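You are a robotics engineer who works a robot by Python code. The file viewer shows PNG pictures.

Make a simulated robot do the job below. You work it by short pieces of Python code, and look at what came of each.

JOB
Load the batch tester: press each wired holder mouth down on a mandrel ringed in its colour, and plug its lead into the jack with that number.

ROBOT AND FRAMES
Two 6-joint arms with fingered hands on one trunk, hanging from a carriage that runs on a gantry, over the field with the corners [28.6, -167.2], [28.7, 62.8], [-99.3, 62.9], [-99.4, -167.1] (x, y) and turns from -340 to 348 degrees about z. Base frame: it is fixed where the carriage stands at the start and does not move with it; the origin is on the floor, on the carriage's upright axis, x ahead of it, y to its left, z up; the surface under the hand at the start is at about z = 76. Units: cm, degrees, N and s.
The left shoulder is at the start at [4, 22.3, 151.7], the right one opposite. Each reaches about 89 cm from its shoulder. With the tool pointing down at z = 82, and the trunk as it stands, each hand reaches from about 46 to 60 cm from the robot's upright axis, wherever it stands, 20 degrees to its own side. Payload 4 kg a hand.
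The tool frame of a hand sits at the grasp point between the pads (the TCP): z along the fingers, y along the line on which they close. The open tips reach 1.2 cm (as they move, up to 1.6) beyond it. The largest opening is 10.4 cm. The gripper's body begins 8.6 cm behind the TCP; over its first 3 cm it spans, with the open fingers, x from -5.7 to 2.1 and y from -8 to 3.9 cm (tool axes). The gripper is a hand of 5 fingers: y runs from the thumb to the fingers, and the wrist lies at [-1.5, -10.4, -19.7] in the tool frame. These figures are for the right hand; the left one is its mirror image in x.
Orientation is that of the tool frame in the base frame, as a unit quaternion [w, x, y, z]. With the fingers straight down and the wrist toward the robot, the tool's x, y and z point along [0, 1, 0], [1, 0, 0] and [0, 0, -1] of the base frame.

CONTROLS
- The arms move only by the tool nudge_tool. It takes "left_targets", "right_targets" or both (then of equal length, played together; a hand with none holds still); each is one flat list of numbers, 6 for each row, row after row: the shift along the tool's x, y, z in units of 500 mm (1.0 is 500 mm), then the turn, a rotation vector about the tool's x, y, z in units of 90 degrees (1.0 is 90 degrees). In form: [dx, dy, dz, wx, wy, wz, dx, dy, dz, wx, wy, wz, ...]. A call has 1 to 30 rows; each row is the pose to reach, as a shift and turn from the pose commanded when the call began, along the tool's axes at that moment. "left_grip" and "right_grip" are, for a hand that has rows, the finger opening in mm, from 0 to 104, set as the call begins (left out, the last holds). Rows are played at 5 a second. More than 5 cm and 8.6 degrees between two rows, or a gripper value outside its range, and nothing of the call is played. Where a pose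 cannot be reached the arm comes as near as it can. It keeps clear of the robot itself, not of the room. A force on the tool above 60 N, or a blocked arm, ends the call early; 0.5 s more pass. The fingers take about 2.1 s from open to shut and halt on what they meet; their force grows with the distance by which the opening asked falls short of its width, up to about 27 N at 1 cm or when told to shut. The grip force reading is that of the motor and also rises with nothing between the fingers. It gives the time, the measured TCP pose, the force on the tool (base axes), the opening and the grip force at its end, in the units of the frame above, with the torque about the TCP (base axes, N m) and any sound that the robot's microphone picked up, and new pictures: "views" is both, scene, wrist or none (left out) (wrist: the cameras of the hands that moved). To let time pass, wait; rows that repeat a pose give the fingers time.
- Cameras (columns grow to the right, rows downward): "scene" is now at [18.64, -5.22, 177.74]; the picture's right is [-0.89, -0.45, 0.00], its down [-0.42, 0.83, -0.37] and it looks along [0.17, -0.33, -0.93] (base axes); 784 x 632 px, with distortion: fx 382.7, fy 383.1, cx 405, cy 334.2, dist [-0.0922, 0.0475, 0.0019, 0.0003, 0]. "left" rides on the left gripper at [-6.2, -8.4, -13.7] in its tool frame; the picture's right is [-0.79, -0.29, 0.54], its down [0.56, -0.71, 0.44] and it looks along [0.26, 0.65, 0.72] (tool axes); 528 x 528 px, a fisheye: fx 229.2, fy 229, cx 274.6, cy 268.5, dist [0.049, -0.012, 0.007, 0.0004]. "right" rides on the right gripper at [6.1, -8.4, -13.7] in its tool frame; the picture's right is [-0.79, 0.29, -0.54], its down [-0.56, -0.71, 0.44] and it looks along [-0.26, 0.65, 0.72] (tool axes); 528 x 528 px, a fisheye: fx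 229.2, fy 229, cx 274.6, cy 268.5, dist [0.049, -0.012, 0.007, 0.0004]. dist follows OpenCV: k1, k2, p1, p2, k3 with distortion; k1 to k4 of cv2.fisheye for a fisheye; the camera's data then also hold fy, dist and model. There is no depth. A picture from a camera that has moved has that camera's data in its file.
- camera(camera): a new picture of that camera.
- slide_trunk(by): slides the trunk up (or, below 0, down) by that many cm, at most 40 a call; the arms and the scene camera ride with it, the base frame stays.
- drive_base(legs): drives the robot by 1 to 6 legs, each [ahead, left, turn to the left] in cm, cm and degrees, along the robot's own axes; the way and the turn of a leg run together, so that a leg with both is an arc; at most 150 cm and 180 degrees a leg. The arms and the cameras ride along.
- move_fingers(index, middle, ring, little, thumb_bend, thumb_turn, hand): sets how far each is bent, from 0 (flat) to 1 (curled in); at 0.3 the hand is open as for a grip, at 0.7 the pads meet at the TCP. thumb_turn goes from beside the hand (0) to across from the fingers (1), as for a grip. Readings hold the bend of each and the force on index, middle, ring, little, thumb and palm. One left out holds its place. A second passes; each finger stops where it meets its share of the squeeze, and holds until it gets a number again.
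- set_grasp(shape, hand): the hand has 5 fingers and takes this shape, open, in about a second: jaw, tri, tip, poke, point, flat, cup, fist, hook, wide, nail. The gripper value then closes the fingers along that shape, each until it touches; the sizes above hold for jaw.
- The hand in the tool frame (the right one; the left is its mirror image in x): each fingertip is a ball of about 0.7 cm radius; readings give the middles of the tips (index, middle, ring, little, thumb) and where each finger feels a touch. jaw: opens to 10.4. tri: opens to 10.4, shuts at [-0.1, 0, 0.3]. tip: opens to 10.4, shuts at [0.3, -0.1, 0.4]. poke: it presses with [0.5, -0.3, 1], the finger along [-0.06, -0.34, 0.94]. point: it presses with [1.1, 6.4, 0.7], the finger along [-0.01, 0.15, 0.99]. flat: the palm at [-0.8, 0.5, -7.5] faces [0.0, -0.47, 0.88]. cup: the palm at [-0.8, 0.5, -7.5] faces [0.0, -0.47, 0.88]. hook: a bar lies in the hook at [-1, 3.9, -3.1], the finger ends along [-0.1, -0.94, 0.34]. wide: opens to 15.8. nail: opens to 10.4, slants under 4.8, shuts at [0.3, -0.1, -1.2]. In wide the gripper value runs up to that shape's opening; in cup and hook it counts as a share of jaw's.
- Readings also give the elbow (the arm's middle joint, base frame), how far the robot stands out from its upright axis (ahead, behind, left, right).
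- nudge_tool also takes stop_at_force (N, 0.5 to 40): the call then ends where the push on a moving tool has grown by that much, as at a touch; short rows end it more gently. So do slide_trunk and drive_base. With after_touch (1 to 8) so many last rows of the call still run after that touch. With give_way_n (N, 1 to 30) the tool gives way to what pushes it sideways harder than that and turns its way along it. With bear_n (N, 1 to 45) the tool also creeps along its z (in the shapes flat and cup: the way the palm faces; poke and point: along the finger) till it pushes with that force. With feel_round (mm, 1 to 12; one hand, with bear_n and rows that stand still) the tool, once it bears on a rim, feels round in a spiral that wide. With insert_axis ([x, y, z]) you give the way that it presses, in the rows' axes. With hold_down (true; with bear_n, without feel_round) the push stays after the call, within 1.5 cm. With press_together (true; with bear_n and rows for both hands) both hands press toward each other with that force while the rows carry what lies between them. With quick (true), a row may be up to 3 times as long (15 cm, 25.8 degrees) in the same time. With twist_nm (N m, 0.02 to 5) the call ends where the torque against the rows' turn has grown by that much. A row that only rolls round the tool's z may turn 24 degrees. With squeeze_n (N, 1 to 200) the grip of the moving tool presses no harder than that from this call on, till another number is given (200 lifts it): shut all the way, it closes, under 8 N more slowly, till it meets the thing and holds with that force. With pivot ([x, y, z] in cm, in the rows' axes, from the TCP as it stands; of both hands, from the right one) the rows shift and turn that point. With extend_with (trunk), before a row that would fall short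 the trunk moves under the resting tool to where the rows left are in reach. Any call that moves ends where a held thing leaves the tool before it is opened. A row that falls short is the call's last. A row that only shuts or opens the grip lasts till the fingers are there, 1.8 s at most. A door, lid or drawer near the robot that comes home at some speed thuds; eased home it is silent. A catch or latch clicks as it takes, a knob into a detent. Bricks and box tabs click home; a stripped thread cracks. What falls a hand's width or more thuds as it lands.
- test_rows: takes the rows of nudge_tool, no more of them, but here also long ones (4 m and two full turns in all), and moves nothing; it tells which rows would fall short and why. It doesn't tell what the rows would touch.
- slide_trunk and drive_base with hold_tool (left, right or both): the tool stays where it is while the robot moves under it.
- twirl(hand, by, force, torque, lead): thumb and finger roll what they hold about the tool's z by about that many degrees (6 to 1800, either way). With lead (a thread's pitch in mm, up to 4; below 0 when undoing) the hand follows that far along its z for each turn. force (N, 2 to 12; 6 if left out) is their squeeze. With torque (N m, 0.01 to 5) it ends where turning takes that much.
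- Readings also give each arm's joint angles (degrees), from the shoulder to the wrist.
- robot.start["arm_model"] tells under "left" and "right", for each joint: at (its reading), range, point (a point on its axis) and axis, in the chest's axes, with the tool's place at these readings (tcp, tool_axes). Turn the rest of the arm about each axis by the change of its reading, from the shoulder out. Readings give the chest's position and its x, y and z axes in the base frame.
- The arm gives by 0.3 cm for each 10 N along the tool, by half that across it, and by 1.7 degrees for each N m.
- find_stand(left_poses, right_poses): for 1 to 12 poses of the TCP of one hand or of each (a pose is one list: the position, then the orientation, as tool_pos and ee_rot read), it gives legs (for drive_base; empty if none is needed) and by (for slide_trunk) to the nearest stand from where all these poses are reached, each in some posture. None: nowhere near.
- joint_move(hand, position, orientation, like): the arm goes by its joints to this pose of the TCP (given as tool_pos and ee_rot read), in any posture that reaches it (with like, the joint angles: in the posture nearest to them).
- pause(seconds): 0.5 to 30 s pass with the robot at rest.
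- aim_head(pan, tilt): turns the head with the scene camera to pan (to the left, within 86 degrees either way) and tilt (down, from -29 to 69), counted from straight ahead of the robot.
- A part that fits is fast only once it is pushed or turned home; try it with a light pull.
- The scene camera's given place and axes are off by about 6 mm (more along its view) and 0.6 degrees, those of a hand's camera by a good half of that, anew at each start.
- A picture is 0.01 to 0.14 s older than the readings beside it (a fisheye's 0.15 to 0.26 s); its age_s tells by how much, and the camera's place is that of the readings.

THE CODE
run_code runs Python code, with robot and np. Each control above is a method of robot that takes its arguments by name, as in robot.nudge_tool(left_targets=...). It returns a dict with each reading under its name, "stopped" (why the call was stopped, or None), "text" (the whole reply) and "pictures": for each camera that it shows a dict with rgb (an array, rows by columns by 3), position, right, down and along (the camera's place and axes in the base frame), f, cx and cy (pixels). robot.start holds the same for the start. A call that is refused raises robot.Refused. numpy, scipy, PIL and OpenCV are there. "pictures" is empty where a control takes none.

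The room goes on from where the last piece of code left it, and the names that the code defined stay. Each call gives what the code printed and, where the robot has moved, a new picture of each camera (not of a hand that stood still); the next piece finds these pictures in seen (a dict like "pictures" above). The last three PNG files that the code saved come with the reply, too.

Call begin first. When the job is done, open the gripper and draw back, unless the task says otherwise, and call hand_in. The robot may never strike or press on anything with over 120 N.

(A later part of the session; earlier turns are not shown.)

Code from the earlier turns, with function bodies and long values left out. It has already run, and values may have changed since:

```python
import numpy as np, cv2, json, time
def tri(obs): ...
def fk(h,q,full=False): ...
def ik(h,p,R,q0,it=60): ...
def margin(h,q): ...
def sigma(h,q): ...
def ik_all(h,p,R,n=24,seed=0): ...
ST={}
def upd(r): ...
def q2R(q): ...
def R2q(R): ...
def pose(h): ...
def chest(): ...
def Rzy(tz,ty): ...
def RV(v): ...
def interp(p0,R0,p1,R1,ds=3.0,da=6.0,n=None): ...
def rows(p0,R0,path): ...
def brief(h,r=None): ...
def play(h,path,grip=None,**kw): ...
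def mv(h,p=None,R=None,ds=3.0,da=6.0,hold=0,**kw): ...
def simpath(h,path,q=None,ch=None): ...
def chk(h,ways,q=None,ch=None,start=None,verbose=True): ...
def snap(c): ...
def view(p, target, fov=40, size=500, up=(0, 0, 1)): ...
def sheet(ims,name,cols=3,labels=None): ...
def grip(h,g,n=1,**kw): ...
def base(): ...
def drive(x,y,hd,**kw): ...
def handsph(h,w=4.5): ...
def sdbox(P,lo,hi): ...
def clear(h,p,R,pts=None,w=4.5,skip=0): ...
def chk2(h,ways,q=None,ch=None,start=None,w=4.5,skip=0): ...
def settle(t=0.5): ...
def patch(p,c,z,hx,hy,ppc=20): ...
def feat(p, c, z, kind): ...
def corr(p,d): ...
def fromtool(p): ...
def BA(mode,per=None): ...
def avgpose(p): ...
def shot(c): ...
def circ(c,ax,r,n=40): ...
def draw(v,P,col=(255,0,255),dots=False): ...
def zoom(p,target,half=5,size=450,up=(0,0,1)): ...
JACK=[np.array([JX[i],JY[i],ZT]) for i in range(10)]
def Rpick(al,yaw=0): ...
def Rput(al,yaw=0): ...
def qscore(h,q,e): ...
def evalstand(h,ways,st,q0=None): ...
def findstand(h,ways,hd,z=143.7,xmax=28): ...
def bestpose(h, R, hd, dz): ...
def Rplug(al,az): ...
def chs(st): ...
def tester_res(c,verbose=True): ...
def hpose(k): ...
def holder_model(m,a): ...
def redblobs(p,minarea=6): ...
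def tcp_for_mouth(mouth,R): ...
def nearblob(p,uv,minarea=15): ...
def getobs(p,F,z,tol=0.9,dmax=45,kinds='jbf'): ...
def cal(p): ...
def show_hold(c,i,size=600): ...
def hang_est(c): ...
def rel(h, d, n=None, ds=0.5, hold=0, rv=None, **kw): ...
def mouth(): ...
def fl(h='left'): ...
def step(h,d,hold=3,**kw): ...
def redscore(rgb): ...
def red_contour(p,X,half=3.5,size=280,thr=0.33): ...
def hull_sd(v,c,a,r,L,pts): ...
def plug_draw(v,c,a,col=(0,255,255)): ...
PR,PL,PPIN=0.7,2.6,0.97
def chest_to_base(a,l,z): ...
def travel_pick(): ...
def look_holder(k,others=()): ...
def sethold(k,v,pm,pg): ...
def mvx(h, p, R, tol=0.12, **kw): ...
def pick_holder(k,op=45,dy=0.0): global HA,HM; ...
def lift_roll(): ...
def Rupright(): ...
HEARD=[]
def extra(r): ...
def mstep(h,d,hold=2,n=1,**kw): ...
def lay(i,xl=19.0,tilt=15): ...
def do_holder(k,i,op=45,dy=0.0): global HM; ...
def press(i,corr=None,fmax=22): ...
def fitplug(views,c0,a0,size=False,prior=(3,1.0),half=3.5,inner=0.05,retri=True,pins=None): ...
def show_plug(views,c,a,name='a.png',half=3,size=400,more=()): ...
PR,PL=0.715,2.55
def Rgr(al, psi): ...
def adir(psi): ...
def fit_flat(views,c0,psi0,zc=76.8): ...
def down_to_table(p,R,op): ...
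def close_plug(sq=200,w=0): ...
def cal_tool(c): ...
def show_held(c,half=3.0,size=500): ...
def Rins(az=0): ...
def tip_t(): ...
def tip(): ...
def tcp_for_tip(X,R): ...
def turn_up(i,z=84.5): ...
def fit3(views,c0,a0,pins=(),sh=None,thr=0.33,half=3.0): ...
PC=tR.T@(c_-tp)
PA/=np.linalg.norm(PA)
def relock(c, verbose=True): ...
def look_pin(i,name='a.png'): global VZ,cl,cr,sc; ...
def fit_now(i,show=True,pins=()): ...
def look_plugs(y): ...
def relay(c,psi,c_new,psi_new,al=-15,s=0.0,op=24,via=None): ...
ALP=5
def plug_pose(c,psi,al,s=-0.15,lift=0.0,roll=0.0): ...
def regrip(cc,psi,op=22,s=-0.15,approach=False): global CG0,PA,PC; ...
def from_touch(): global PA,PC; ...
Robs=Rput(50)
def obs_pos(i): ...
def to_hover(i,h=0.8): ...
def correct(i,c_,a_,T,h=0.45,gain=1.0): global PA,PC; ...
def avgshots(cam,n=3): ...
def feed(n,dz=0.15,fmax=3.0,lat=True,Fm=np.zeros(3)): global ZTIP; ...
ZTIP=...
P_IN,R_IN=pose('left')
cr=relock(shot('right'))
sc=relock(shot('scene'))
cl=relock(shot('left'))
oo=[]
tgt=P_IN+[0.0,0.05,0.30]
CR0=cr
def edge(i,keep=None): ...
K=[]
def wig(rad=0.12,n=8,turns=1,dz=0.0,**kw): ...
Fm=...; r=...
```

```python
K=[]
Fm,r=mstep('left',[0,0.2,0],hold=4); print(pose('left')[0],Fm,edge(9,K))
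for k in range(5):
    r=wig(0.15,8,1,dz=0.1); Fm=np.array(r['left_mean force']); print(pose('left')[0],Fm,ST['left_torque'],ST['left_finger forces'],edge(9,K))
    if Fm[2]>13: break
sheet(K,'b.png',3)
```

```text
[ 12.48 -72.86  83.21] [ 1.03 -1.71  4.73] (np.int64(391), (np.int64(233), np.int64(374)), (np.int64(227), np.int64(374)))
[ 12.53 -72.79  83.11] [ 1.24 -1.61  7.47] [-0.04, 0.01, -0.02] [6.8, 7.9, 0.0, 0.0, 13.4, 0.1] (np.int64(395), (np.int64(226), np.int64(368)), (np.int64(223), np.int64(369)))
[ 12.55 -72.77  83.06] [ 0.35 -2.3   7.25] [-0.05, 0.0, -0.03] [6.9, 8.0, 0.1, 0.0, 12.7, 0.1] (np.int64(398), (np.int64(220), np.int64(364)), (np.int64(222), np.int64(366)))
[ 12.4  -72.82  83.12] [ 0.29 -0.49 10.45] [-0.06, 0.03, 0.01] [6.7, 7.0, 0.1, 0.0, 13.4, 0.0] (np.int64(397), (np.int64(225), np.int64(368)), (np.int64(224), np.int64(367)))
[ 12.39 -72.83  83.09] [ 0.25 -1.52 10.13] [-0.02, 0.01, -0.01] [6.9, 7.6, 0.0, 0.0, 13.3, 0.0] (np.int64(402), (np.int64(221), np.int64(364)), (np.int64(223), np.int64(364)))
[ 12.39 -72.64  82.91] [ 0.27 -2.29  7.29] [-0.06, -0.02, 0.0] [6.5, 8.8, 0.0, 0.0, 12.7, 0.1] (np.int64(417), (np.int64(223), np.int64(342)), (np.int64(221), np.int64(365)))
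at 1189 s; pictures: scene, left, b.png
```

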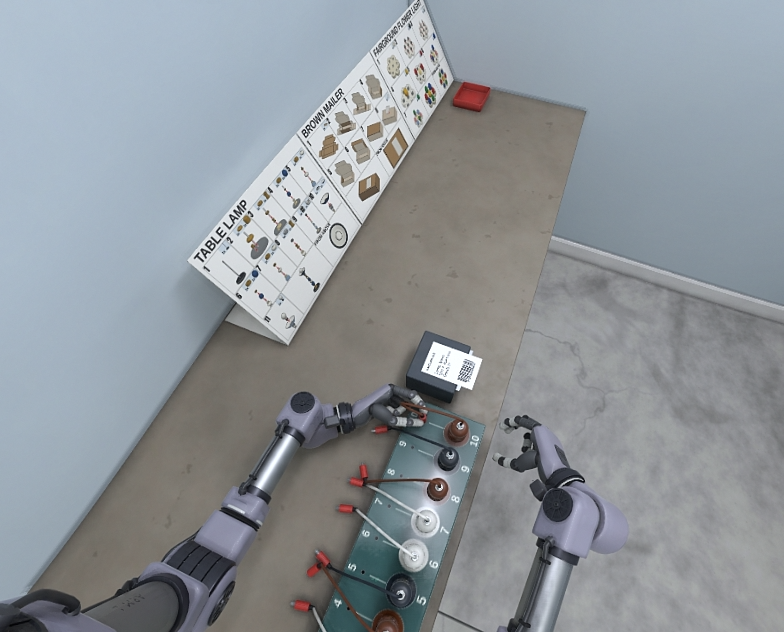

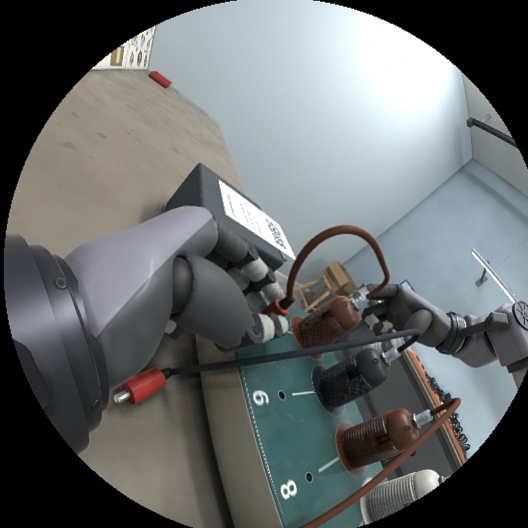

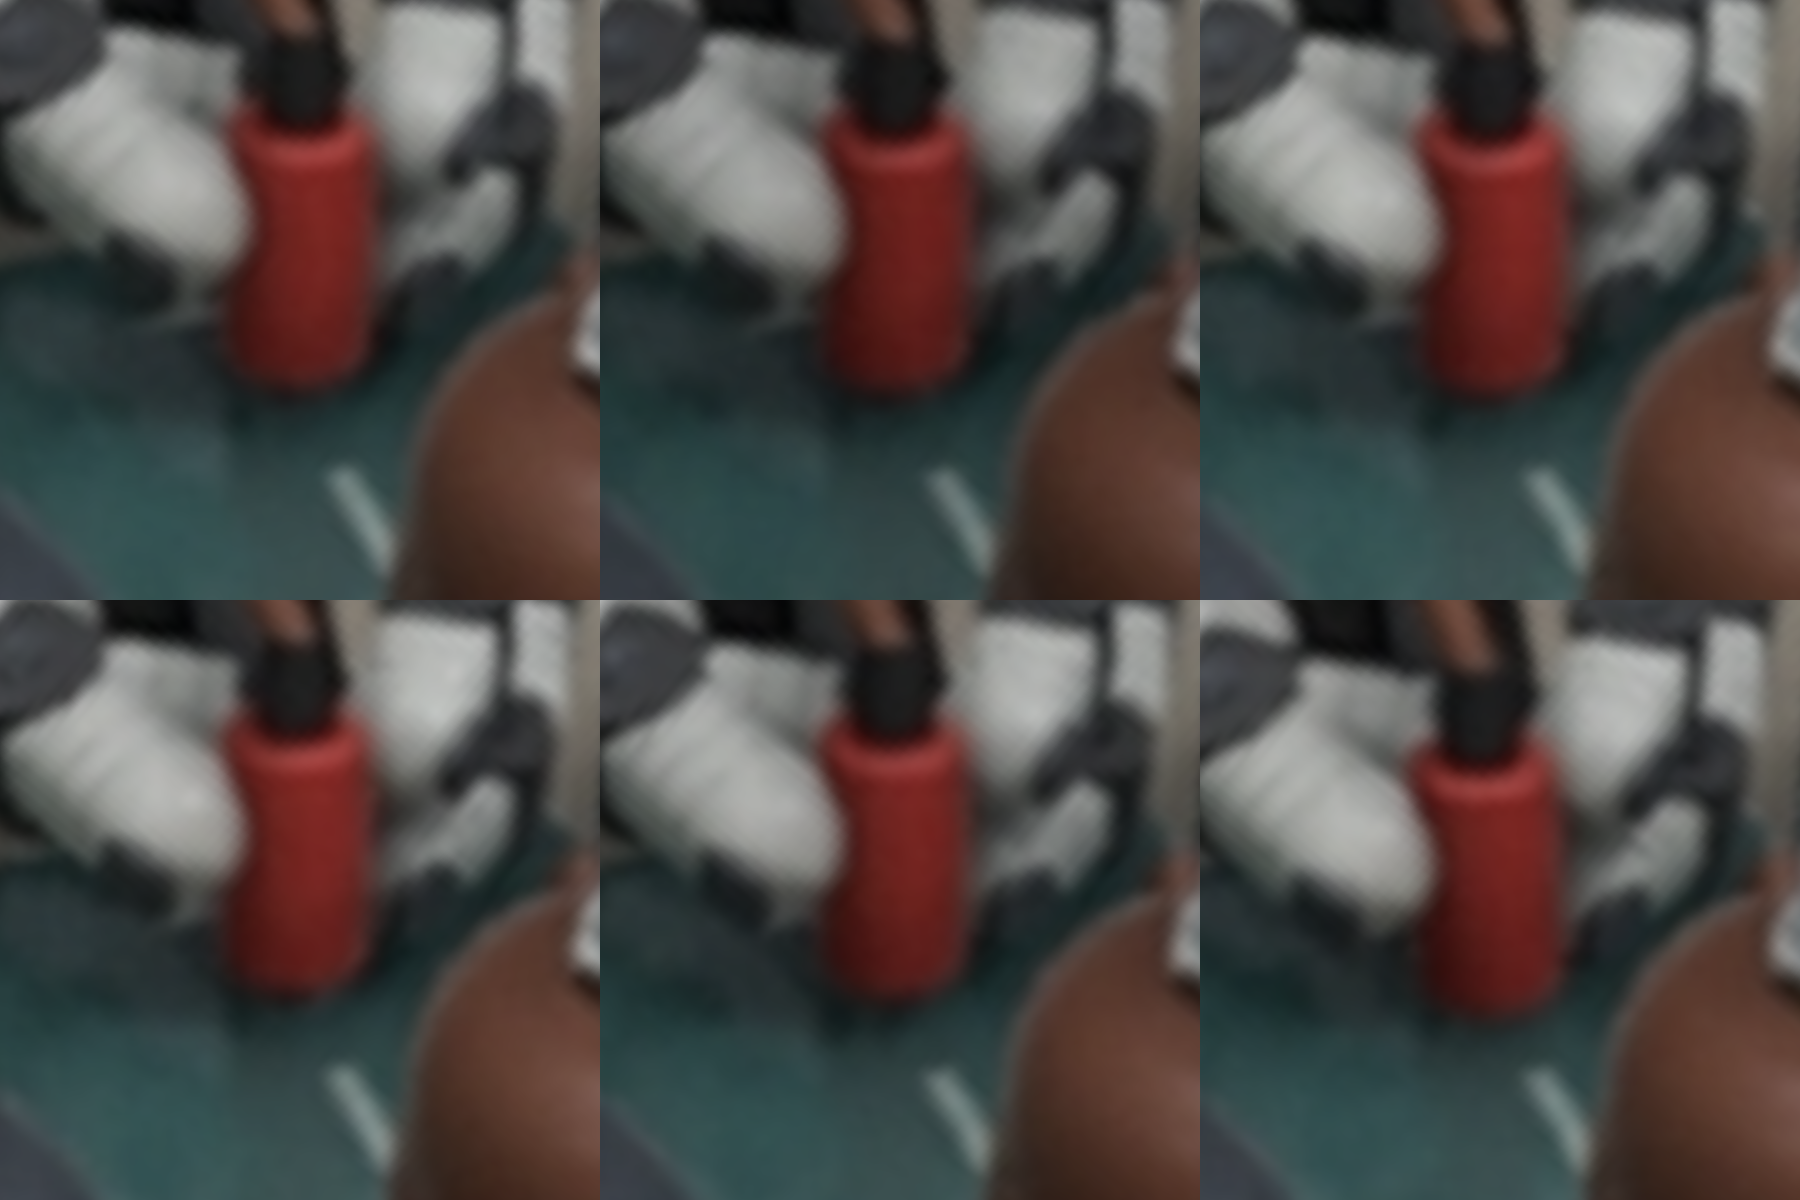

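```python
K=[]; n0=len(HEARD)
Fm,r=mstep('left',[0,-0.08,0],hold=4); print(pose('left')[0],Fm,edge(9,K))
for k in range(5):
    r=wig(0.13,8,1,dz=0.1); Fm=np.array(r['left_mean force']); print(pose('left')[0],Fm,ST['left_torque'],ST['left_finger forces'],edge(9,K),r.get('left_touch'))
    if Fm[2]>13 or r['stopped']: break
sheet(K,'b.png',3)
```

```text
[ 12.39 -72.67  82.9 ] [-0.15 -1.03  8.09] (np.int64(416), (np.int64(222), np.int64(349)), (np.int64(223), np.int64(365)))
   > heard snap
[ 12.42 -72.71  82.78] [0.01 0.19 8.  ] [0.02, 0.02, 0.0] [7.0, 6.6, 0.1, 0.1, 13.4, 0.0] (np.int64(418), (np.int64(234), np.int64(352)), (np.int64(227), np.int64(369))) [[-0.69, 0.82, 0.35], [1.03, 0.73, 0.47], None, None, [0.07, -0.77, 0.44]]
[ 12.42 -72.71  82.73] [ 0.52 -1.19  8.  ] [-0.01, -0.01, 0.03] [6.7, 8.1, 0.0, 0.0, 12.9, 0.0] (np.int64(420), (np.int64(232), np.int64(341)), (np.int64(223), np.int64(364))) [[-0.68, 0.85, 0.27], [0.97, 0.68, 0.56], None, None, [0.09, -0.74, 0.38]]
[ 12.39 -72.85  82.66] [ 0.04  0.21 10.66] [-0.04, -0.02, 0.0] [6.4, 8.6, 0.1, 0.0, 13.6, 0.0] (np.int64(420), (np.int64(238), np.int64(345)), (np.int64(226), np.int64(367))) [[-0.7, 0.74, 0.32], [0.99, 0.69, 0.5], None, None, [0.02, -0.72, 0.38]]
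[ 12.37 -72.84  82.62] [-0.38  1.06 13.27] [-0.09, 0.01, 0.03] [5.7, 10.2, 0.0, 0.0, 13.9, 0.0] (np.int64(421), (np.int64(246), np.int64(342)), (np.int64(227), np.int64(367))) [[-0.65, 0.82, 0.2], [1.08, 0.63, 0.51], None, None, [-0.02, -0.68, 0.32]]
at 1200 s; pictures: scene, b.png
```

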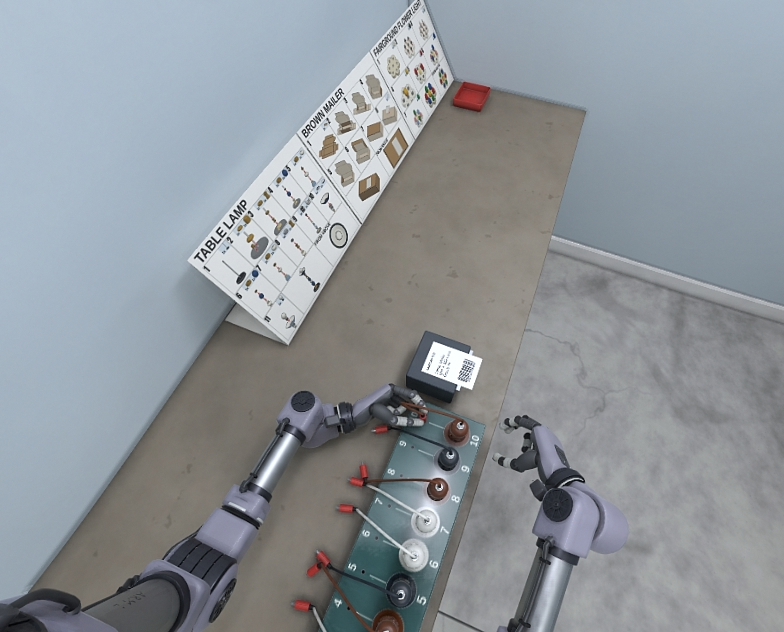

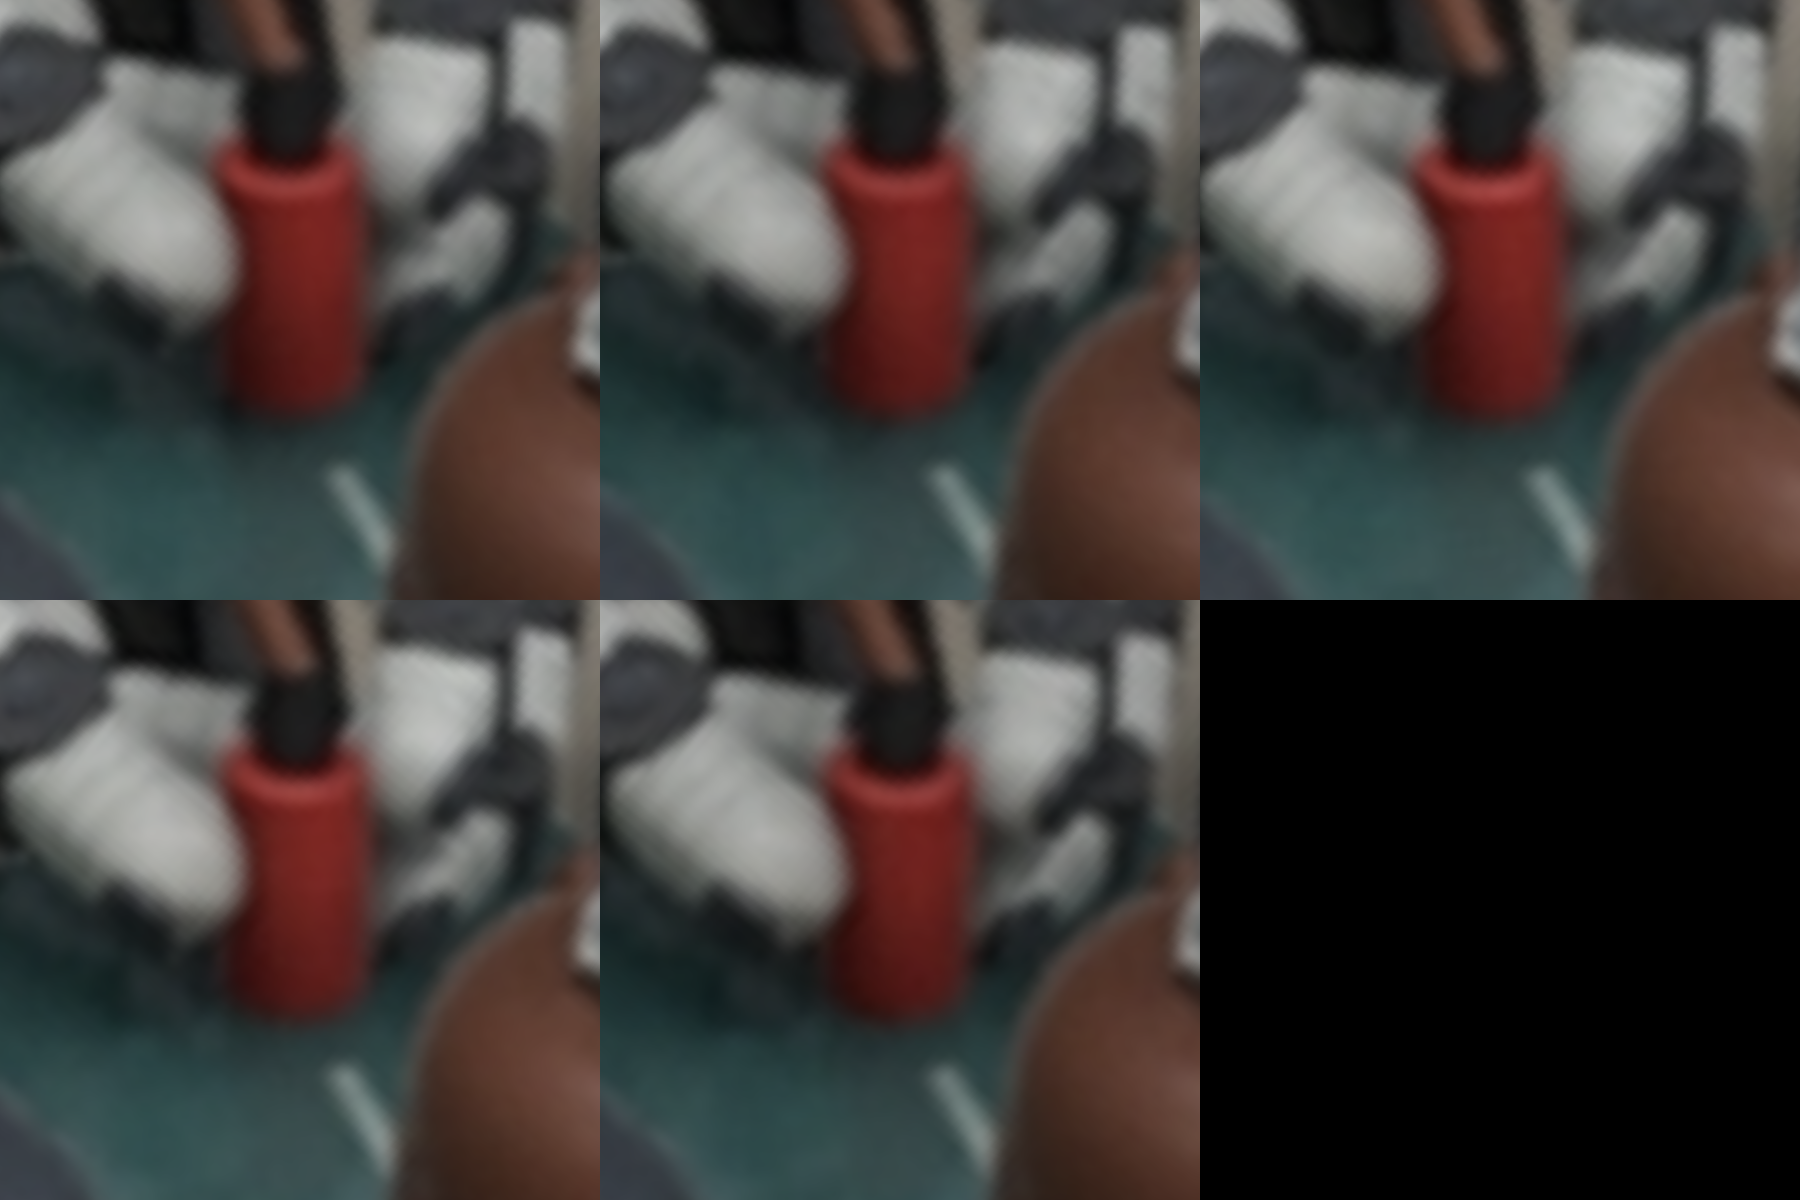

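```python
def unload_pull(i,pull=2.0):
    Fm=np.array(ST['left_mean force'])
    for k in range(12):
        dz=np.clip(0.028*(Fm[2]+pull),0.05,0.2)
        l=np.clip(Fm[:2]*0.04,-0.08,0.08)*(np.abs(Fm[:2])>0.7)
        Fm,r=mstep('left',[l[0],l[1],dz],hold=3); print('  ',pose('left')[0],Fm)
        if Fm[2]<-pull*0.8 or r['stopped']: break
    e=edge(i)
    Fm,r=mstep('left',[0,0,min(0,0.035*Fm[2])-0.1],hold=3); print('  after pull',e,Fm,edge(i))
    return Fm
unload_pull(9)
def let_go(i):
    r=grip('left',18,5); r=grip('left',36,3)
    r=rel('left',[1.0,0,0.4],ds=0.4,stop_at_force=3)
    r=rel('left',[3.5,0,0.6],ds=0.6,hold=1,stop_at_force=3); settle()
    cr=relock(shot('right')); sc=relock(shot('scene')); cl=relock(shot('left'))
    oo=[]
    for c in (cr,sc,cl):
        v=zoom(c,JACK[i]+[0,0,1.2],2.6,500)
        for zz,col in((0,(0,255,0)),(PL,(0,255,255))): draw(v,circ(JACK[i]+[0,0,zz],[0,0,1],PR,24),col,True)
        oo.append(v)
    sheet(oo,'a.png',3)
let_go(9)
```

```text
[ 12.44 -72.63  82.65] [-1.05 -0.48  8.34]
   [ 12.44 -72.59  82.68] [-0.61 -1.58  5.22]
   [ 12.46 -72.61  82.63] [-0.23 -0.72  1.81]
   [ 12.47 -72.62  82.83] [ 0.19 -0.77  0.14]
   [ 12.47 -72.62  82.82] [ 0.23 -0.44  0.  ]
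   [ 12.45 -72.59  82.87] [ 0.16 -0.91 -0.12]
   [ 12.4  -72.64  82.78] [-0.46 -0.59 -2.48]
  after pull (np.int64(416), (np.int64(234), np.int64(351)), (np.int64(232), np.int64(375))) [-0.29 -1.02 -0.08] (np.int64(413), (np.int64(230), np.int64(353)), (np.int64(229), np.int64(369)))
relock right 3 [-0.1  -0.02 -0.08 -0.01 -0.01  0.03]
relock scene 11 [-0.01  0.    0.    0.01  0.01  0.01]
relock left 4 [ 0.03  0.01 -0.05 -0.01  0.   -0.  ]
at 1216 s; pictures: scene, left, a.png
```

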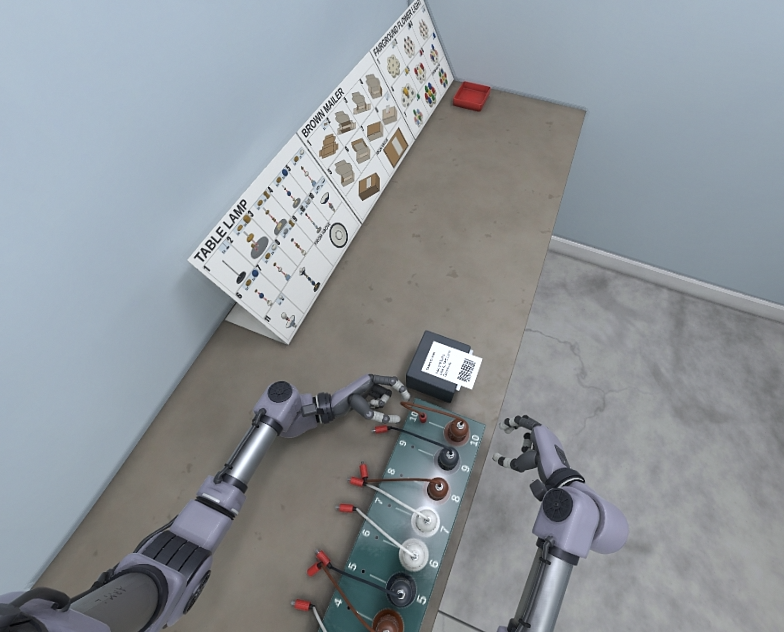

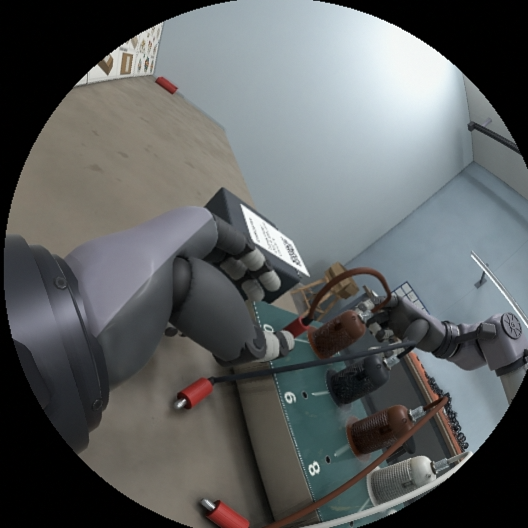

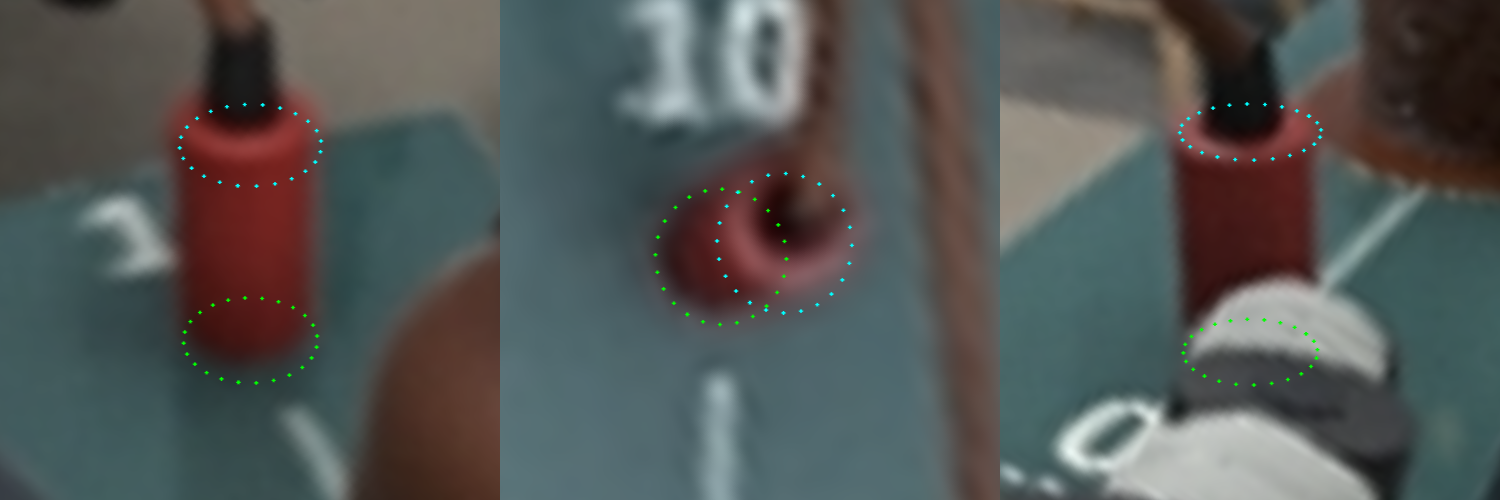

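```python
print(Robs,ALP); brief('left'); brief('right'); print(base(),ST['chest position'])
```

```text
[[ 0.77  0.    0.64]
 [ 0.   -1.    0.  ]
 [ 0.64  0.   -0.77]] 5
left t 1216.0 stop None p [ 16.83 -72.65  83.81] tz [-0.99  0.01 -0.13] ty [-0.   -1.   -0.02] F [-0.3, -0.2, 0.2] T [-0.03, 0.03, 0.01] w 3.66 gf 0.1 ff [0.0, 0.1, 0.0, 0.0, 0.0, 0.0] q [-3.9, 13.6, 0.0, 81.9, 104.2, -54.3, -13.5]
right t 1216.0 stop None p [ -4.53 -73.42  84.45] tz [ 0.64  0.   -0.77] ty [-0. -1. -0.] F [0.3, 0.4, 0.3] T [0.02, 0.03, -0.04] w 4.56 gf 0.0 ff [0.0, 0.1, 0.0, 0.0, 0.1, 0.0] q [-7.5, -9.1, 0.0, 108.0, 28.3, -62.9, 5.2]
(np.float64(4.8), np.float64(-29.19), np.float64(-90.08021403891183)) [4.8, -29.19, 134.03]
at 1216 s; pictures: none, as the robot has not moved
```

```python
def leave(i_next,y_look=None):
    mv('right',pose('right')[0]+[-2,0,2],Rput(45),ds=1.5)
    p,R=pose('left')
    r=mv('left',[23,p[1],p[2]+2],R,ds=1.0,stop_at_force=4)
    if r['stopped']: return False
    r=mv('left',[27,p[1],91],Rgr(-40,0),ds=1.2,da=6,stop_at_force=5)
    if r['stopped']: return False
    bx,by,bh=base()
    r=upd(robot.drive_base(legs=[[0,float(-8-bx),0]],hold_tool='left')); extra(r)
    if r['stopped']: return False
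    r=mv('left',[29,p[1],96],Rgr(0,0),ds=1.5,da=6,stop_at_force=5)
    if r['stopped']: return False
    if i_next is not None:
        r=drive(-8,JACK[i_next][1]+44,-90)
    return True
print(leave(8)); brief('left'); brief('right')
Vs=look_plugs(-66)
c9,psi9,e=fit_flat(Vs,(19.7,-68.6),31); print(c9,psi9,e)
show_plug(Vs,c9,adir(psi9),more=[zoom(v,[17,-64,78],10,400) for v in Vs])
```

```text
base [ -8.1 -22.6 -90.1]
True
left t 1230.0 stop None p [ 29.3  -66.13  96.06] tz [ 0.  0. -1.] ty [ 0. -1. -0.] F [0.5, 0.1, 1.1] T [-0.04, 0.01, 0.04] w 3.7 gf 0.0 ff [0.0, 0.0, 0.0, 0.1, 0.0, 0.1] q [-8.0, 34.6, 0.0, 126.0, 24.3, -76.9, 20.2]
right t 1230.0 stop None p [-19.13 -67.    86.55] tz [ 0.71 -0.   -0.71] ty [-0. -1. -0.] F [0.1, 1.4, -0.2] T [0.05, 0.01, 0.01] w 4.56 gf 0.0 ff [0.1, 0.1, 0.0, 0.0, 0.0, 0.0] q [-7.9, -2.2, 0.0, 110.6, 37.8, -62.9, 9.5]
[ 19.66 -68.41  76.8 ] 31.66511969168492 0.015322420523414565
at 1234 s; pictures: scene, right, left, a.png
```

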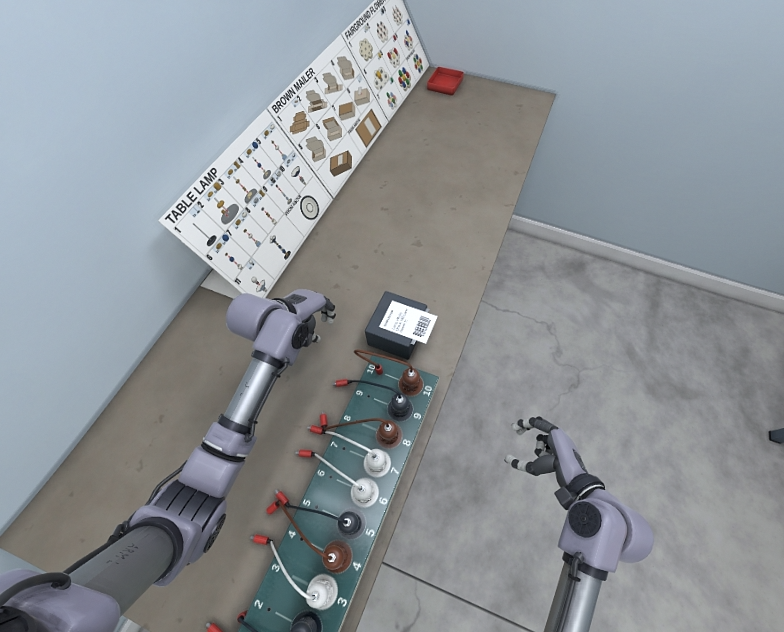

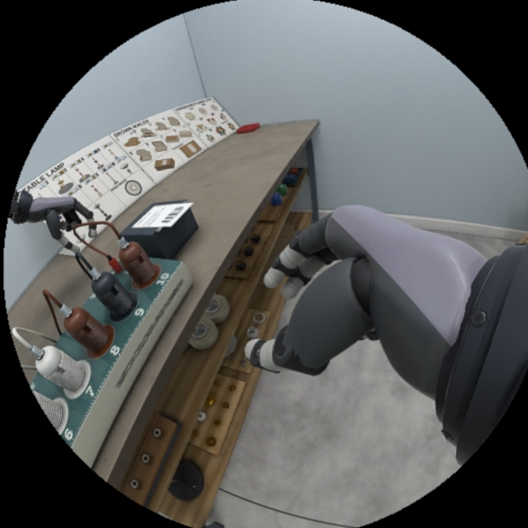

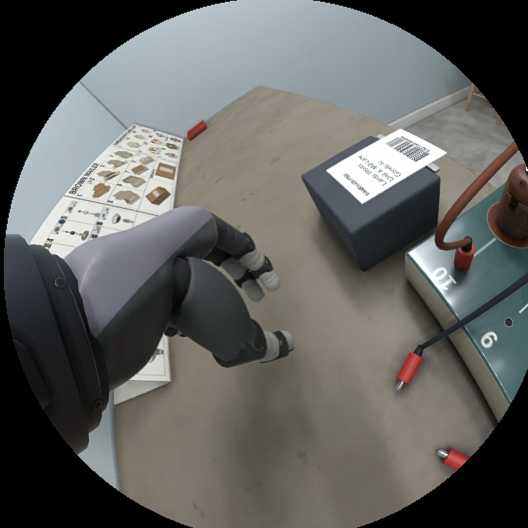

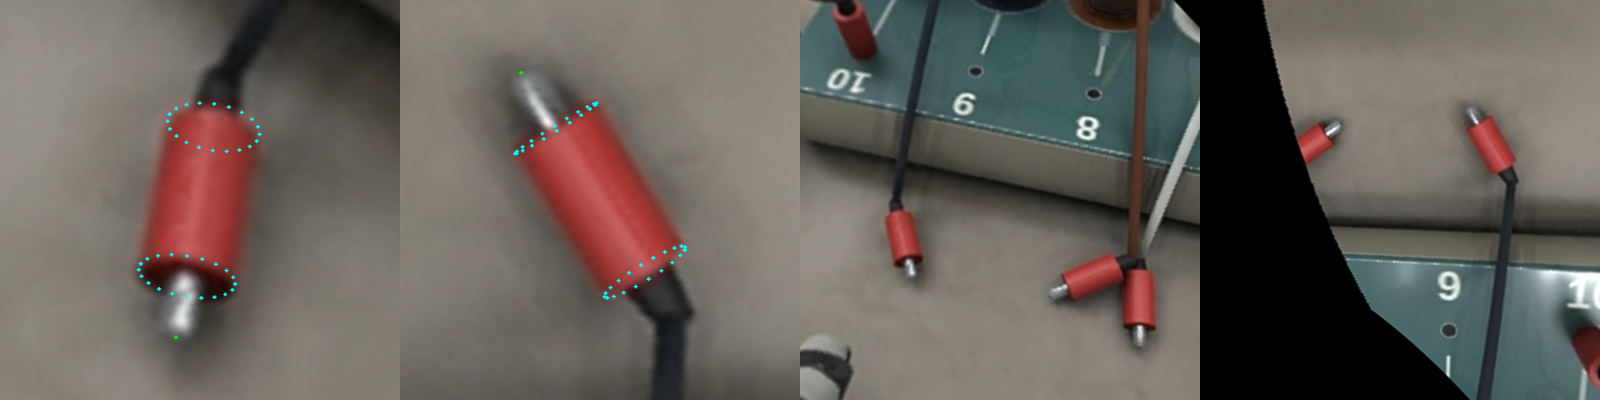

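```python
sc=relock(shot('scene'))
print('loop10',tri([(Vs[1],(440,240)),(sc,(357,353))]) if False else '')
ok=relay(c9,psi9,(20.0,-68.4),-3,al=-18,s=0.0,op=24); print(ok)
Vs=look_plugs(-66)
c9,psi9,e=fit_flat(Vs,(20.0,-68.4),0); print(c9,psi9,e)
show_plug(Vs,c9,adir(psi9),more=[zoom(v,[17,-64,78],10,400) for v in Vs])
```

```text
relock scene 16 [-0.02 -0.    0.02 -0.    0.   -0.02]
loop10 
table touch dz 0.02 [-0.06 -0.16  1.03] [None, [1.43, 1.69, 1.16], None, None, None]
closed w 0.94 touch [[-0.66, 0.64, 0.57], [0.91, 0.54, 0.5], None, None, [0.11, -0.7, 0.45]] ff [3.1, 3.9, 0.1, 0.0, 6.9, 0.1] F [0.14, 0.09, 0.67] tips [[-0.55, 1.09, 0.43], [0.99, 1.1, 0.41], [-0.03, -1.27, 0.25]]
True
[ 20.06 -68.4   76.8 ] 2.4889535025150566 0.04886011037299258
at 1257 s; pictures: scene, left, a.png
```

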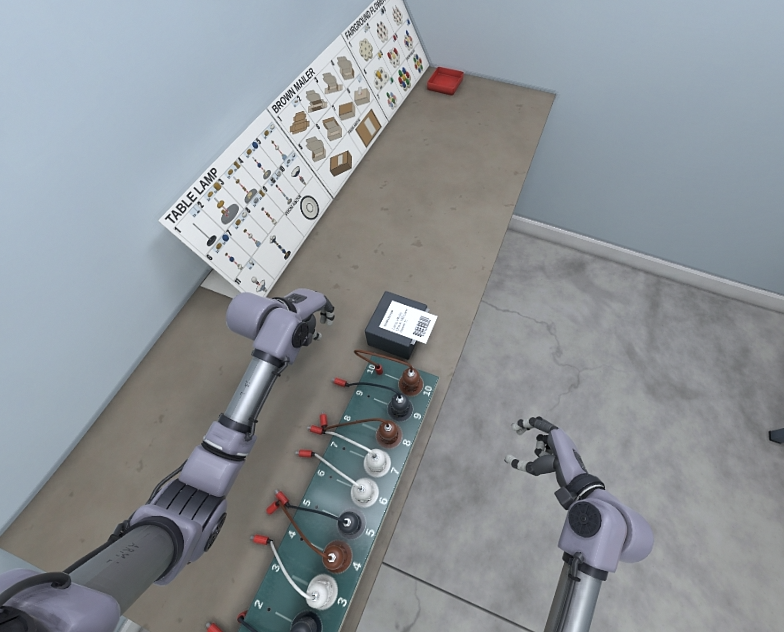

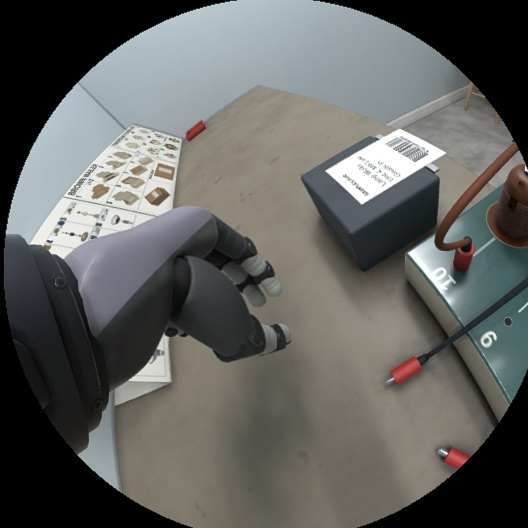

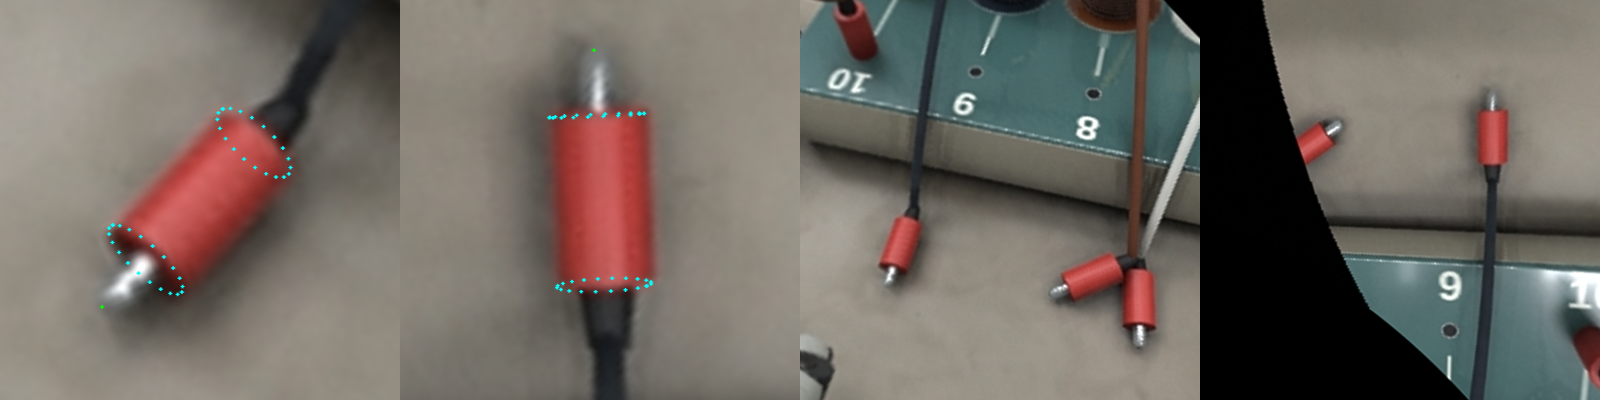

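```python
ok=regrip(c9,psi9,op=22,s=-0.3,approach=True); print(ok,PC,PA)
if ok:
    ok=close_plug(14)
    if ok:
        r=rel('left',[0,0,1.5],ds=0.4,hold=2); print(r.get('left_touch'),ST['left_finger forces'])
        cl=shot('left'); sheet([show_held(CG0),show_held(cl)],'a.png',2)
```

```text
table touch dz -0.01 [-0.62  0.44  2.79] [None, None, None, None, [-0.43, -2.3, 1.22]]
True [ 0.45 -0.01  0.56] [ 1.   -0.    0.09]
closed w 0.9 touch [[-0.69, 0.67, 0.4], [0.98, 0.64, 0.47], None, None, [0.02, -0.89, 0.49]] ff [6.7, 5.2, 0.0, 0.0, 12.5, 0.0] F [0.09, 0.5, 1.49] tips [[-0.56, 1.08, 0.39], [0.97, 1.01, 0.41], [0.02, -1.31, 0.36]]
[[-0.69, 0.66, 0.48], [1.0, 0.6, 0.48], None, None, [0.05, -0.92, 0.46]] [6.8, 5.3, 0.0, 0.0, 12.0, 0.1]
at 1271 s; pictures: scene, left, a.png
```

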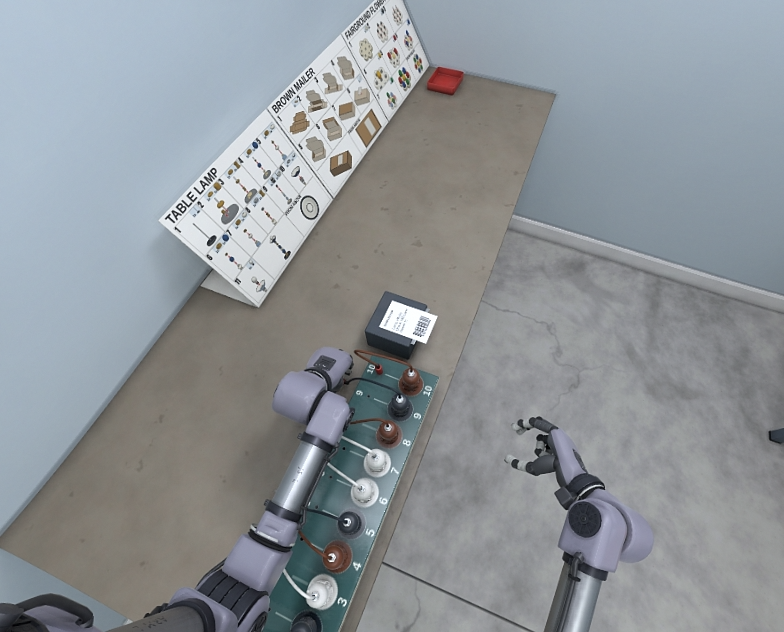

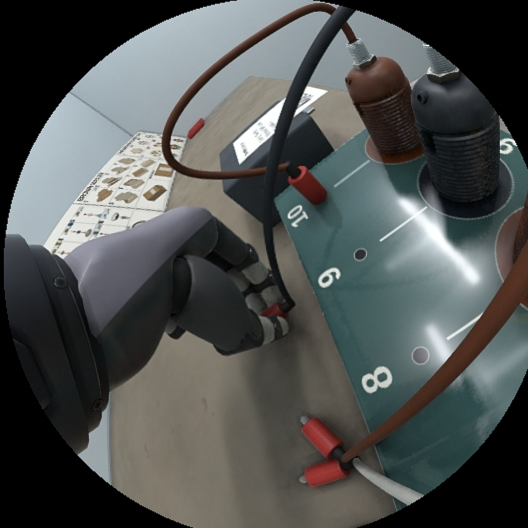

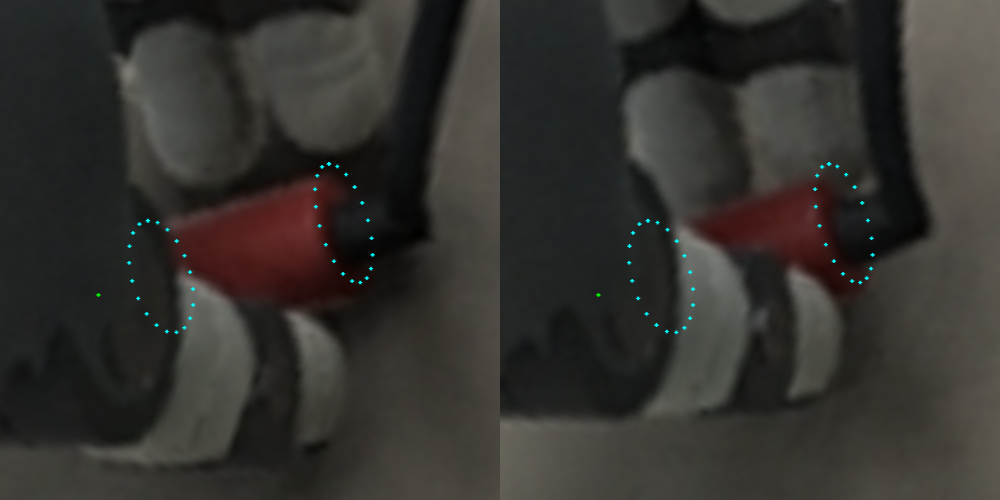

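```python
PC=np.array([0.45,-0.12,0.48]); PA=np.array([0.995,0.01,0.10])
r=rel('left',[0.5,1.5,1.0],ds=0.5,stop_at_force=4)
ok=to_hover(8); print(ok)
look_pin(8); c_,a_,T=fit_now(8)
```

```text
hover [-0.18  0.19  0.96] [[-0.7, 0.64, 0.49], [0.99, 0.48, 0.42], None, None, [0.01, -0.9, 0.44]] [6.8, 5.4, 0.1, 0.0, 11.9, 0.0]
True
relock right 3 [-0.07  0.   -0.08 -0.01 -0.01  0.02]
relock scene 9 [-0.01  0.02  0.02  0.02  0.02  0.03]
centre [ 11.54 -66.39  83.99] axis [ 0.11  0.02 -0.99] tip-jack [0.05 0.32 0.76] sd [0.06 0.04 0.06 0.05 0.03] shifts [ 0.   -0.    0.   -0.01  0.03  0.  ] in tool [ 0.57 -0.22  0.58] [ 1.   -0.01 -0.01]
at 1285 s; pictures: scene, right, left, a.png
```

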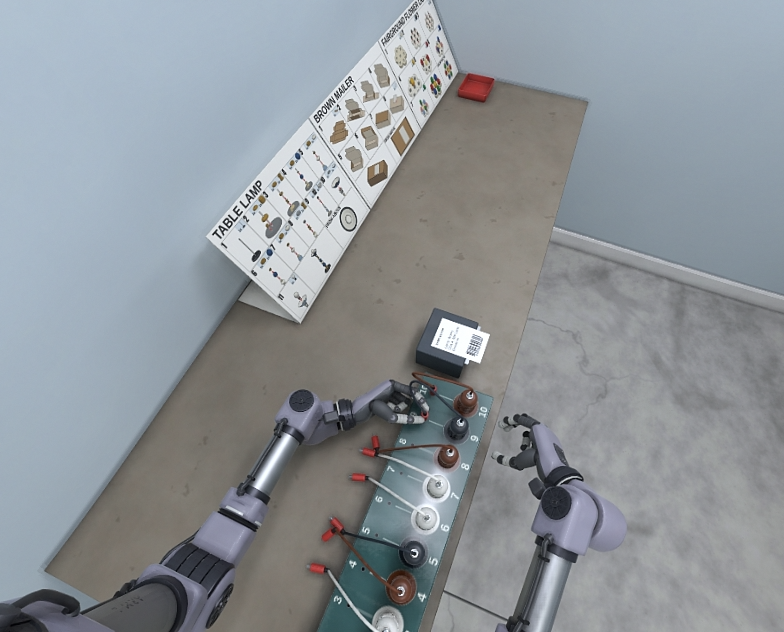

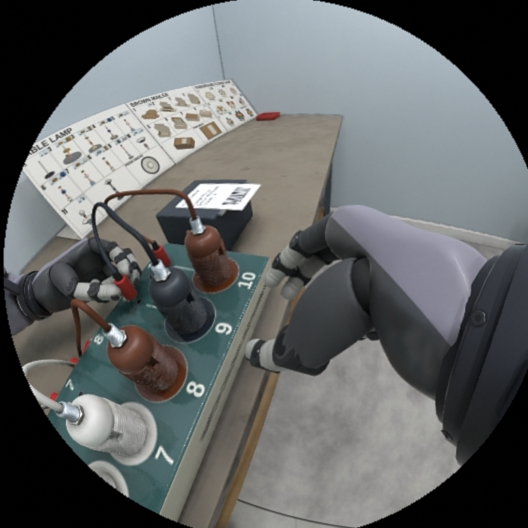

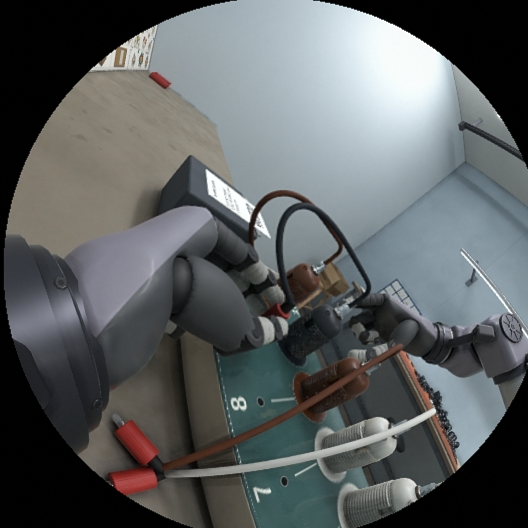

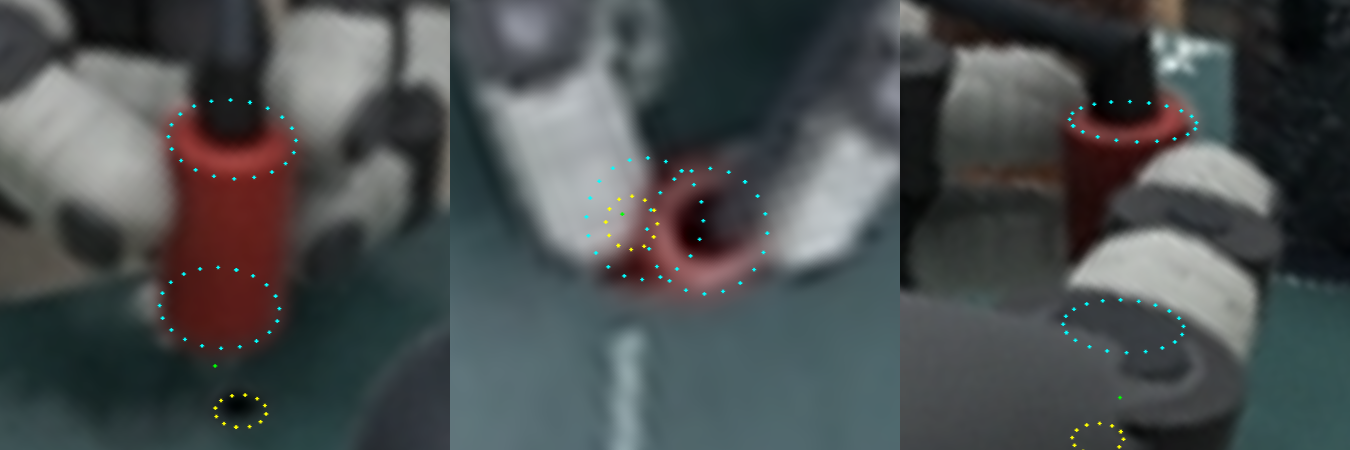

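```python
JOFF=np.array([0.18,0,0])
def est_tip(c_,a_):
    tp,tR=cal_tool(cl); ap=tR@PA; top=c_-a_*PL/2
    a=np.array([0.3*a_[0]+0.7*ap[0],0.7*a_[1]+0.3*ap[1],-1.0]); a/=np.linalg.norm(a)
    return top+a*(PL+PPIN),a
def align(i,h=0.35,show=True):
    global ZTIP,CR0
    look_pin(i,'b.png' if False else 'a.png'); c_,a_,T=fit_now(i,show)
    T2,a=est_tip(c_,a_); d=JACK[i]+JOFF+[0,0,h]-T2; print('tip est',T2-JACK[i]-JOFF,'axis',a,'move',d)
    CR0=cr; ZTIP=h
    r=rel('left',d,ds=0.2,hold=2,stop_at_force=2.5); settle(); return d,r
d,r=align(8,0.45,False)
d,r=align(8,0.3)
```

```text
relock right 3 [-0.07  0.   -0.08 -0.01 -0.01  0.02]
relock scene 9 [-0.01  0.01  0.02  0.02  0.02  0.03]
centre [ 11.53 -66.39  83.99] axis [ 0.12  0.02 -0.99] tip-jack [0.06 0.31 0.76] sd [0.06 0.04 0.06 0.05 0.03] shifts [ 0.    0.    0.   -0.01  0.03 -0.  ] in tool [ 0.58 -0.21  0.59] [ 1.   -0.01 -0.02]
tip est [-0.41  0.3   0.74] axis [ 0.04  0.01 -1.  ] move [ 0.41 -0.3  -0.29]
relock right 3 [-0.07  0.   -0.08 -0.01 -0.01  0.02]
relock scene 11 [-0.03  0.06  0.09  0.03  0.04  0.02]
centre [ 11.91 -66.69  83.82] axis [ 0.07  0.07 -1.  ] tip-jack [0.32 0.14 0.58] sd [0.06 0.04 0.07 0.06 0.03] shifts [ 0.    0.    0.   -0.01  0.03 -0.  ] in tool [ 0.48 -0.2   0.73] [ 1.   -0.06  0.04]
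tip est [-0.02  0.06  0.57] axis [ 0.02  0.05 -1.  ] move [ 0.02 -0.06 -0.27]
at 1288 s; pictures: scene, left, a.png
```

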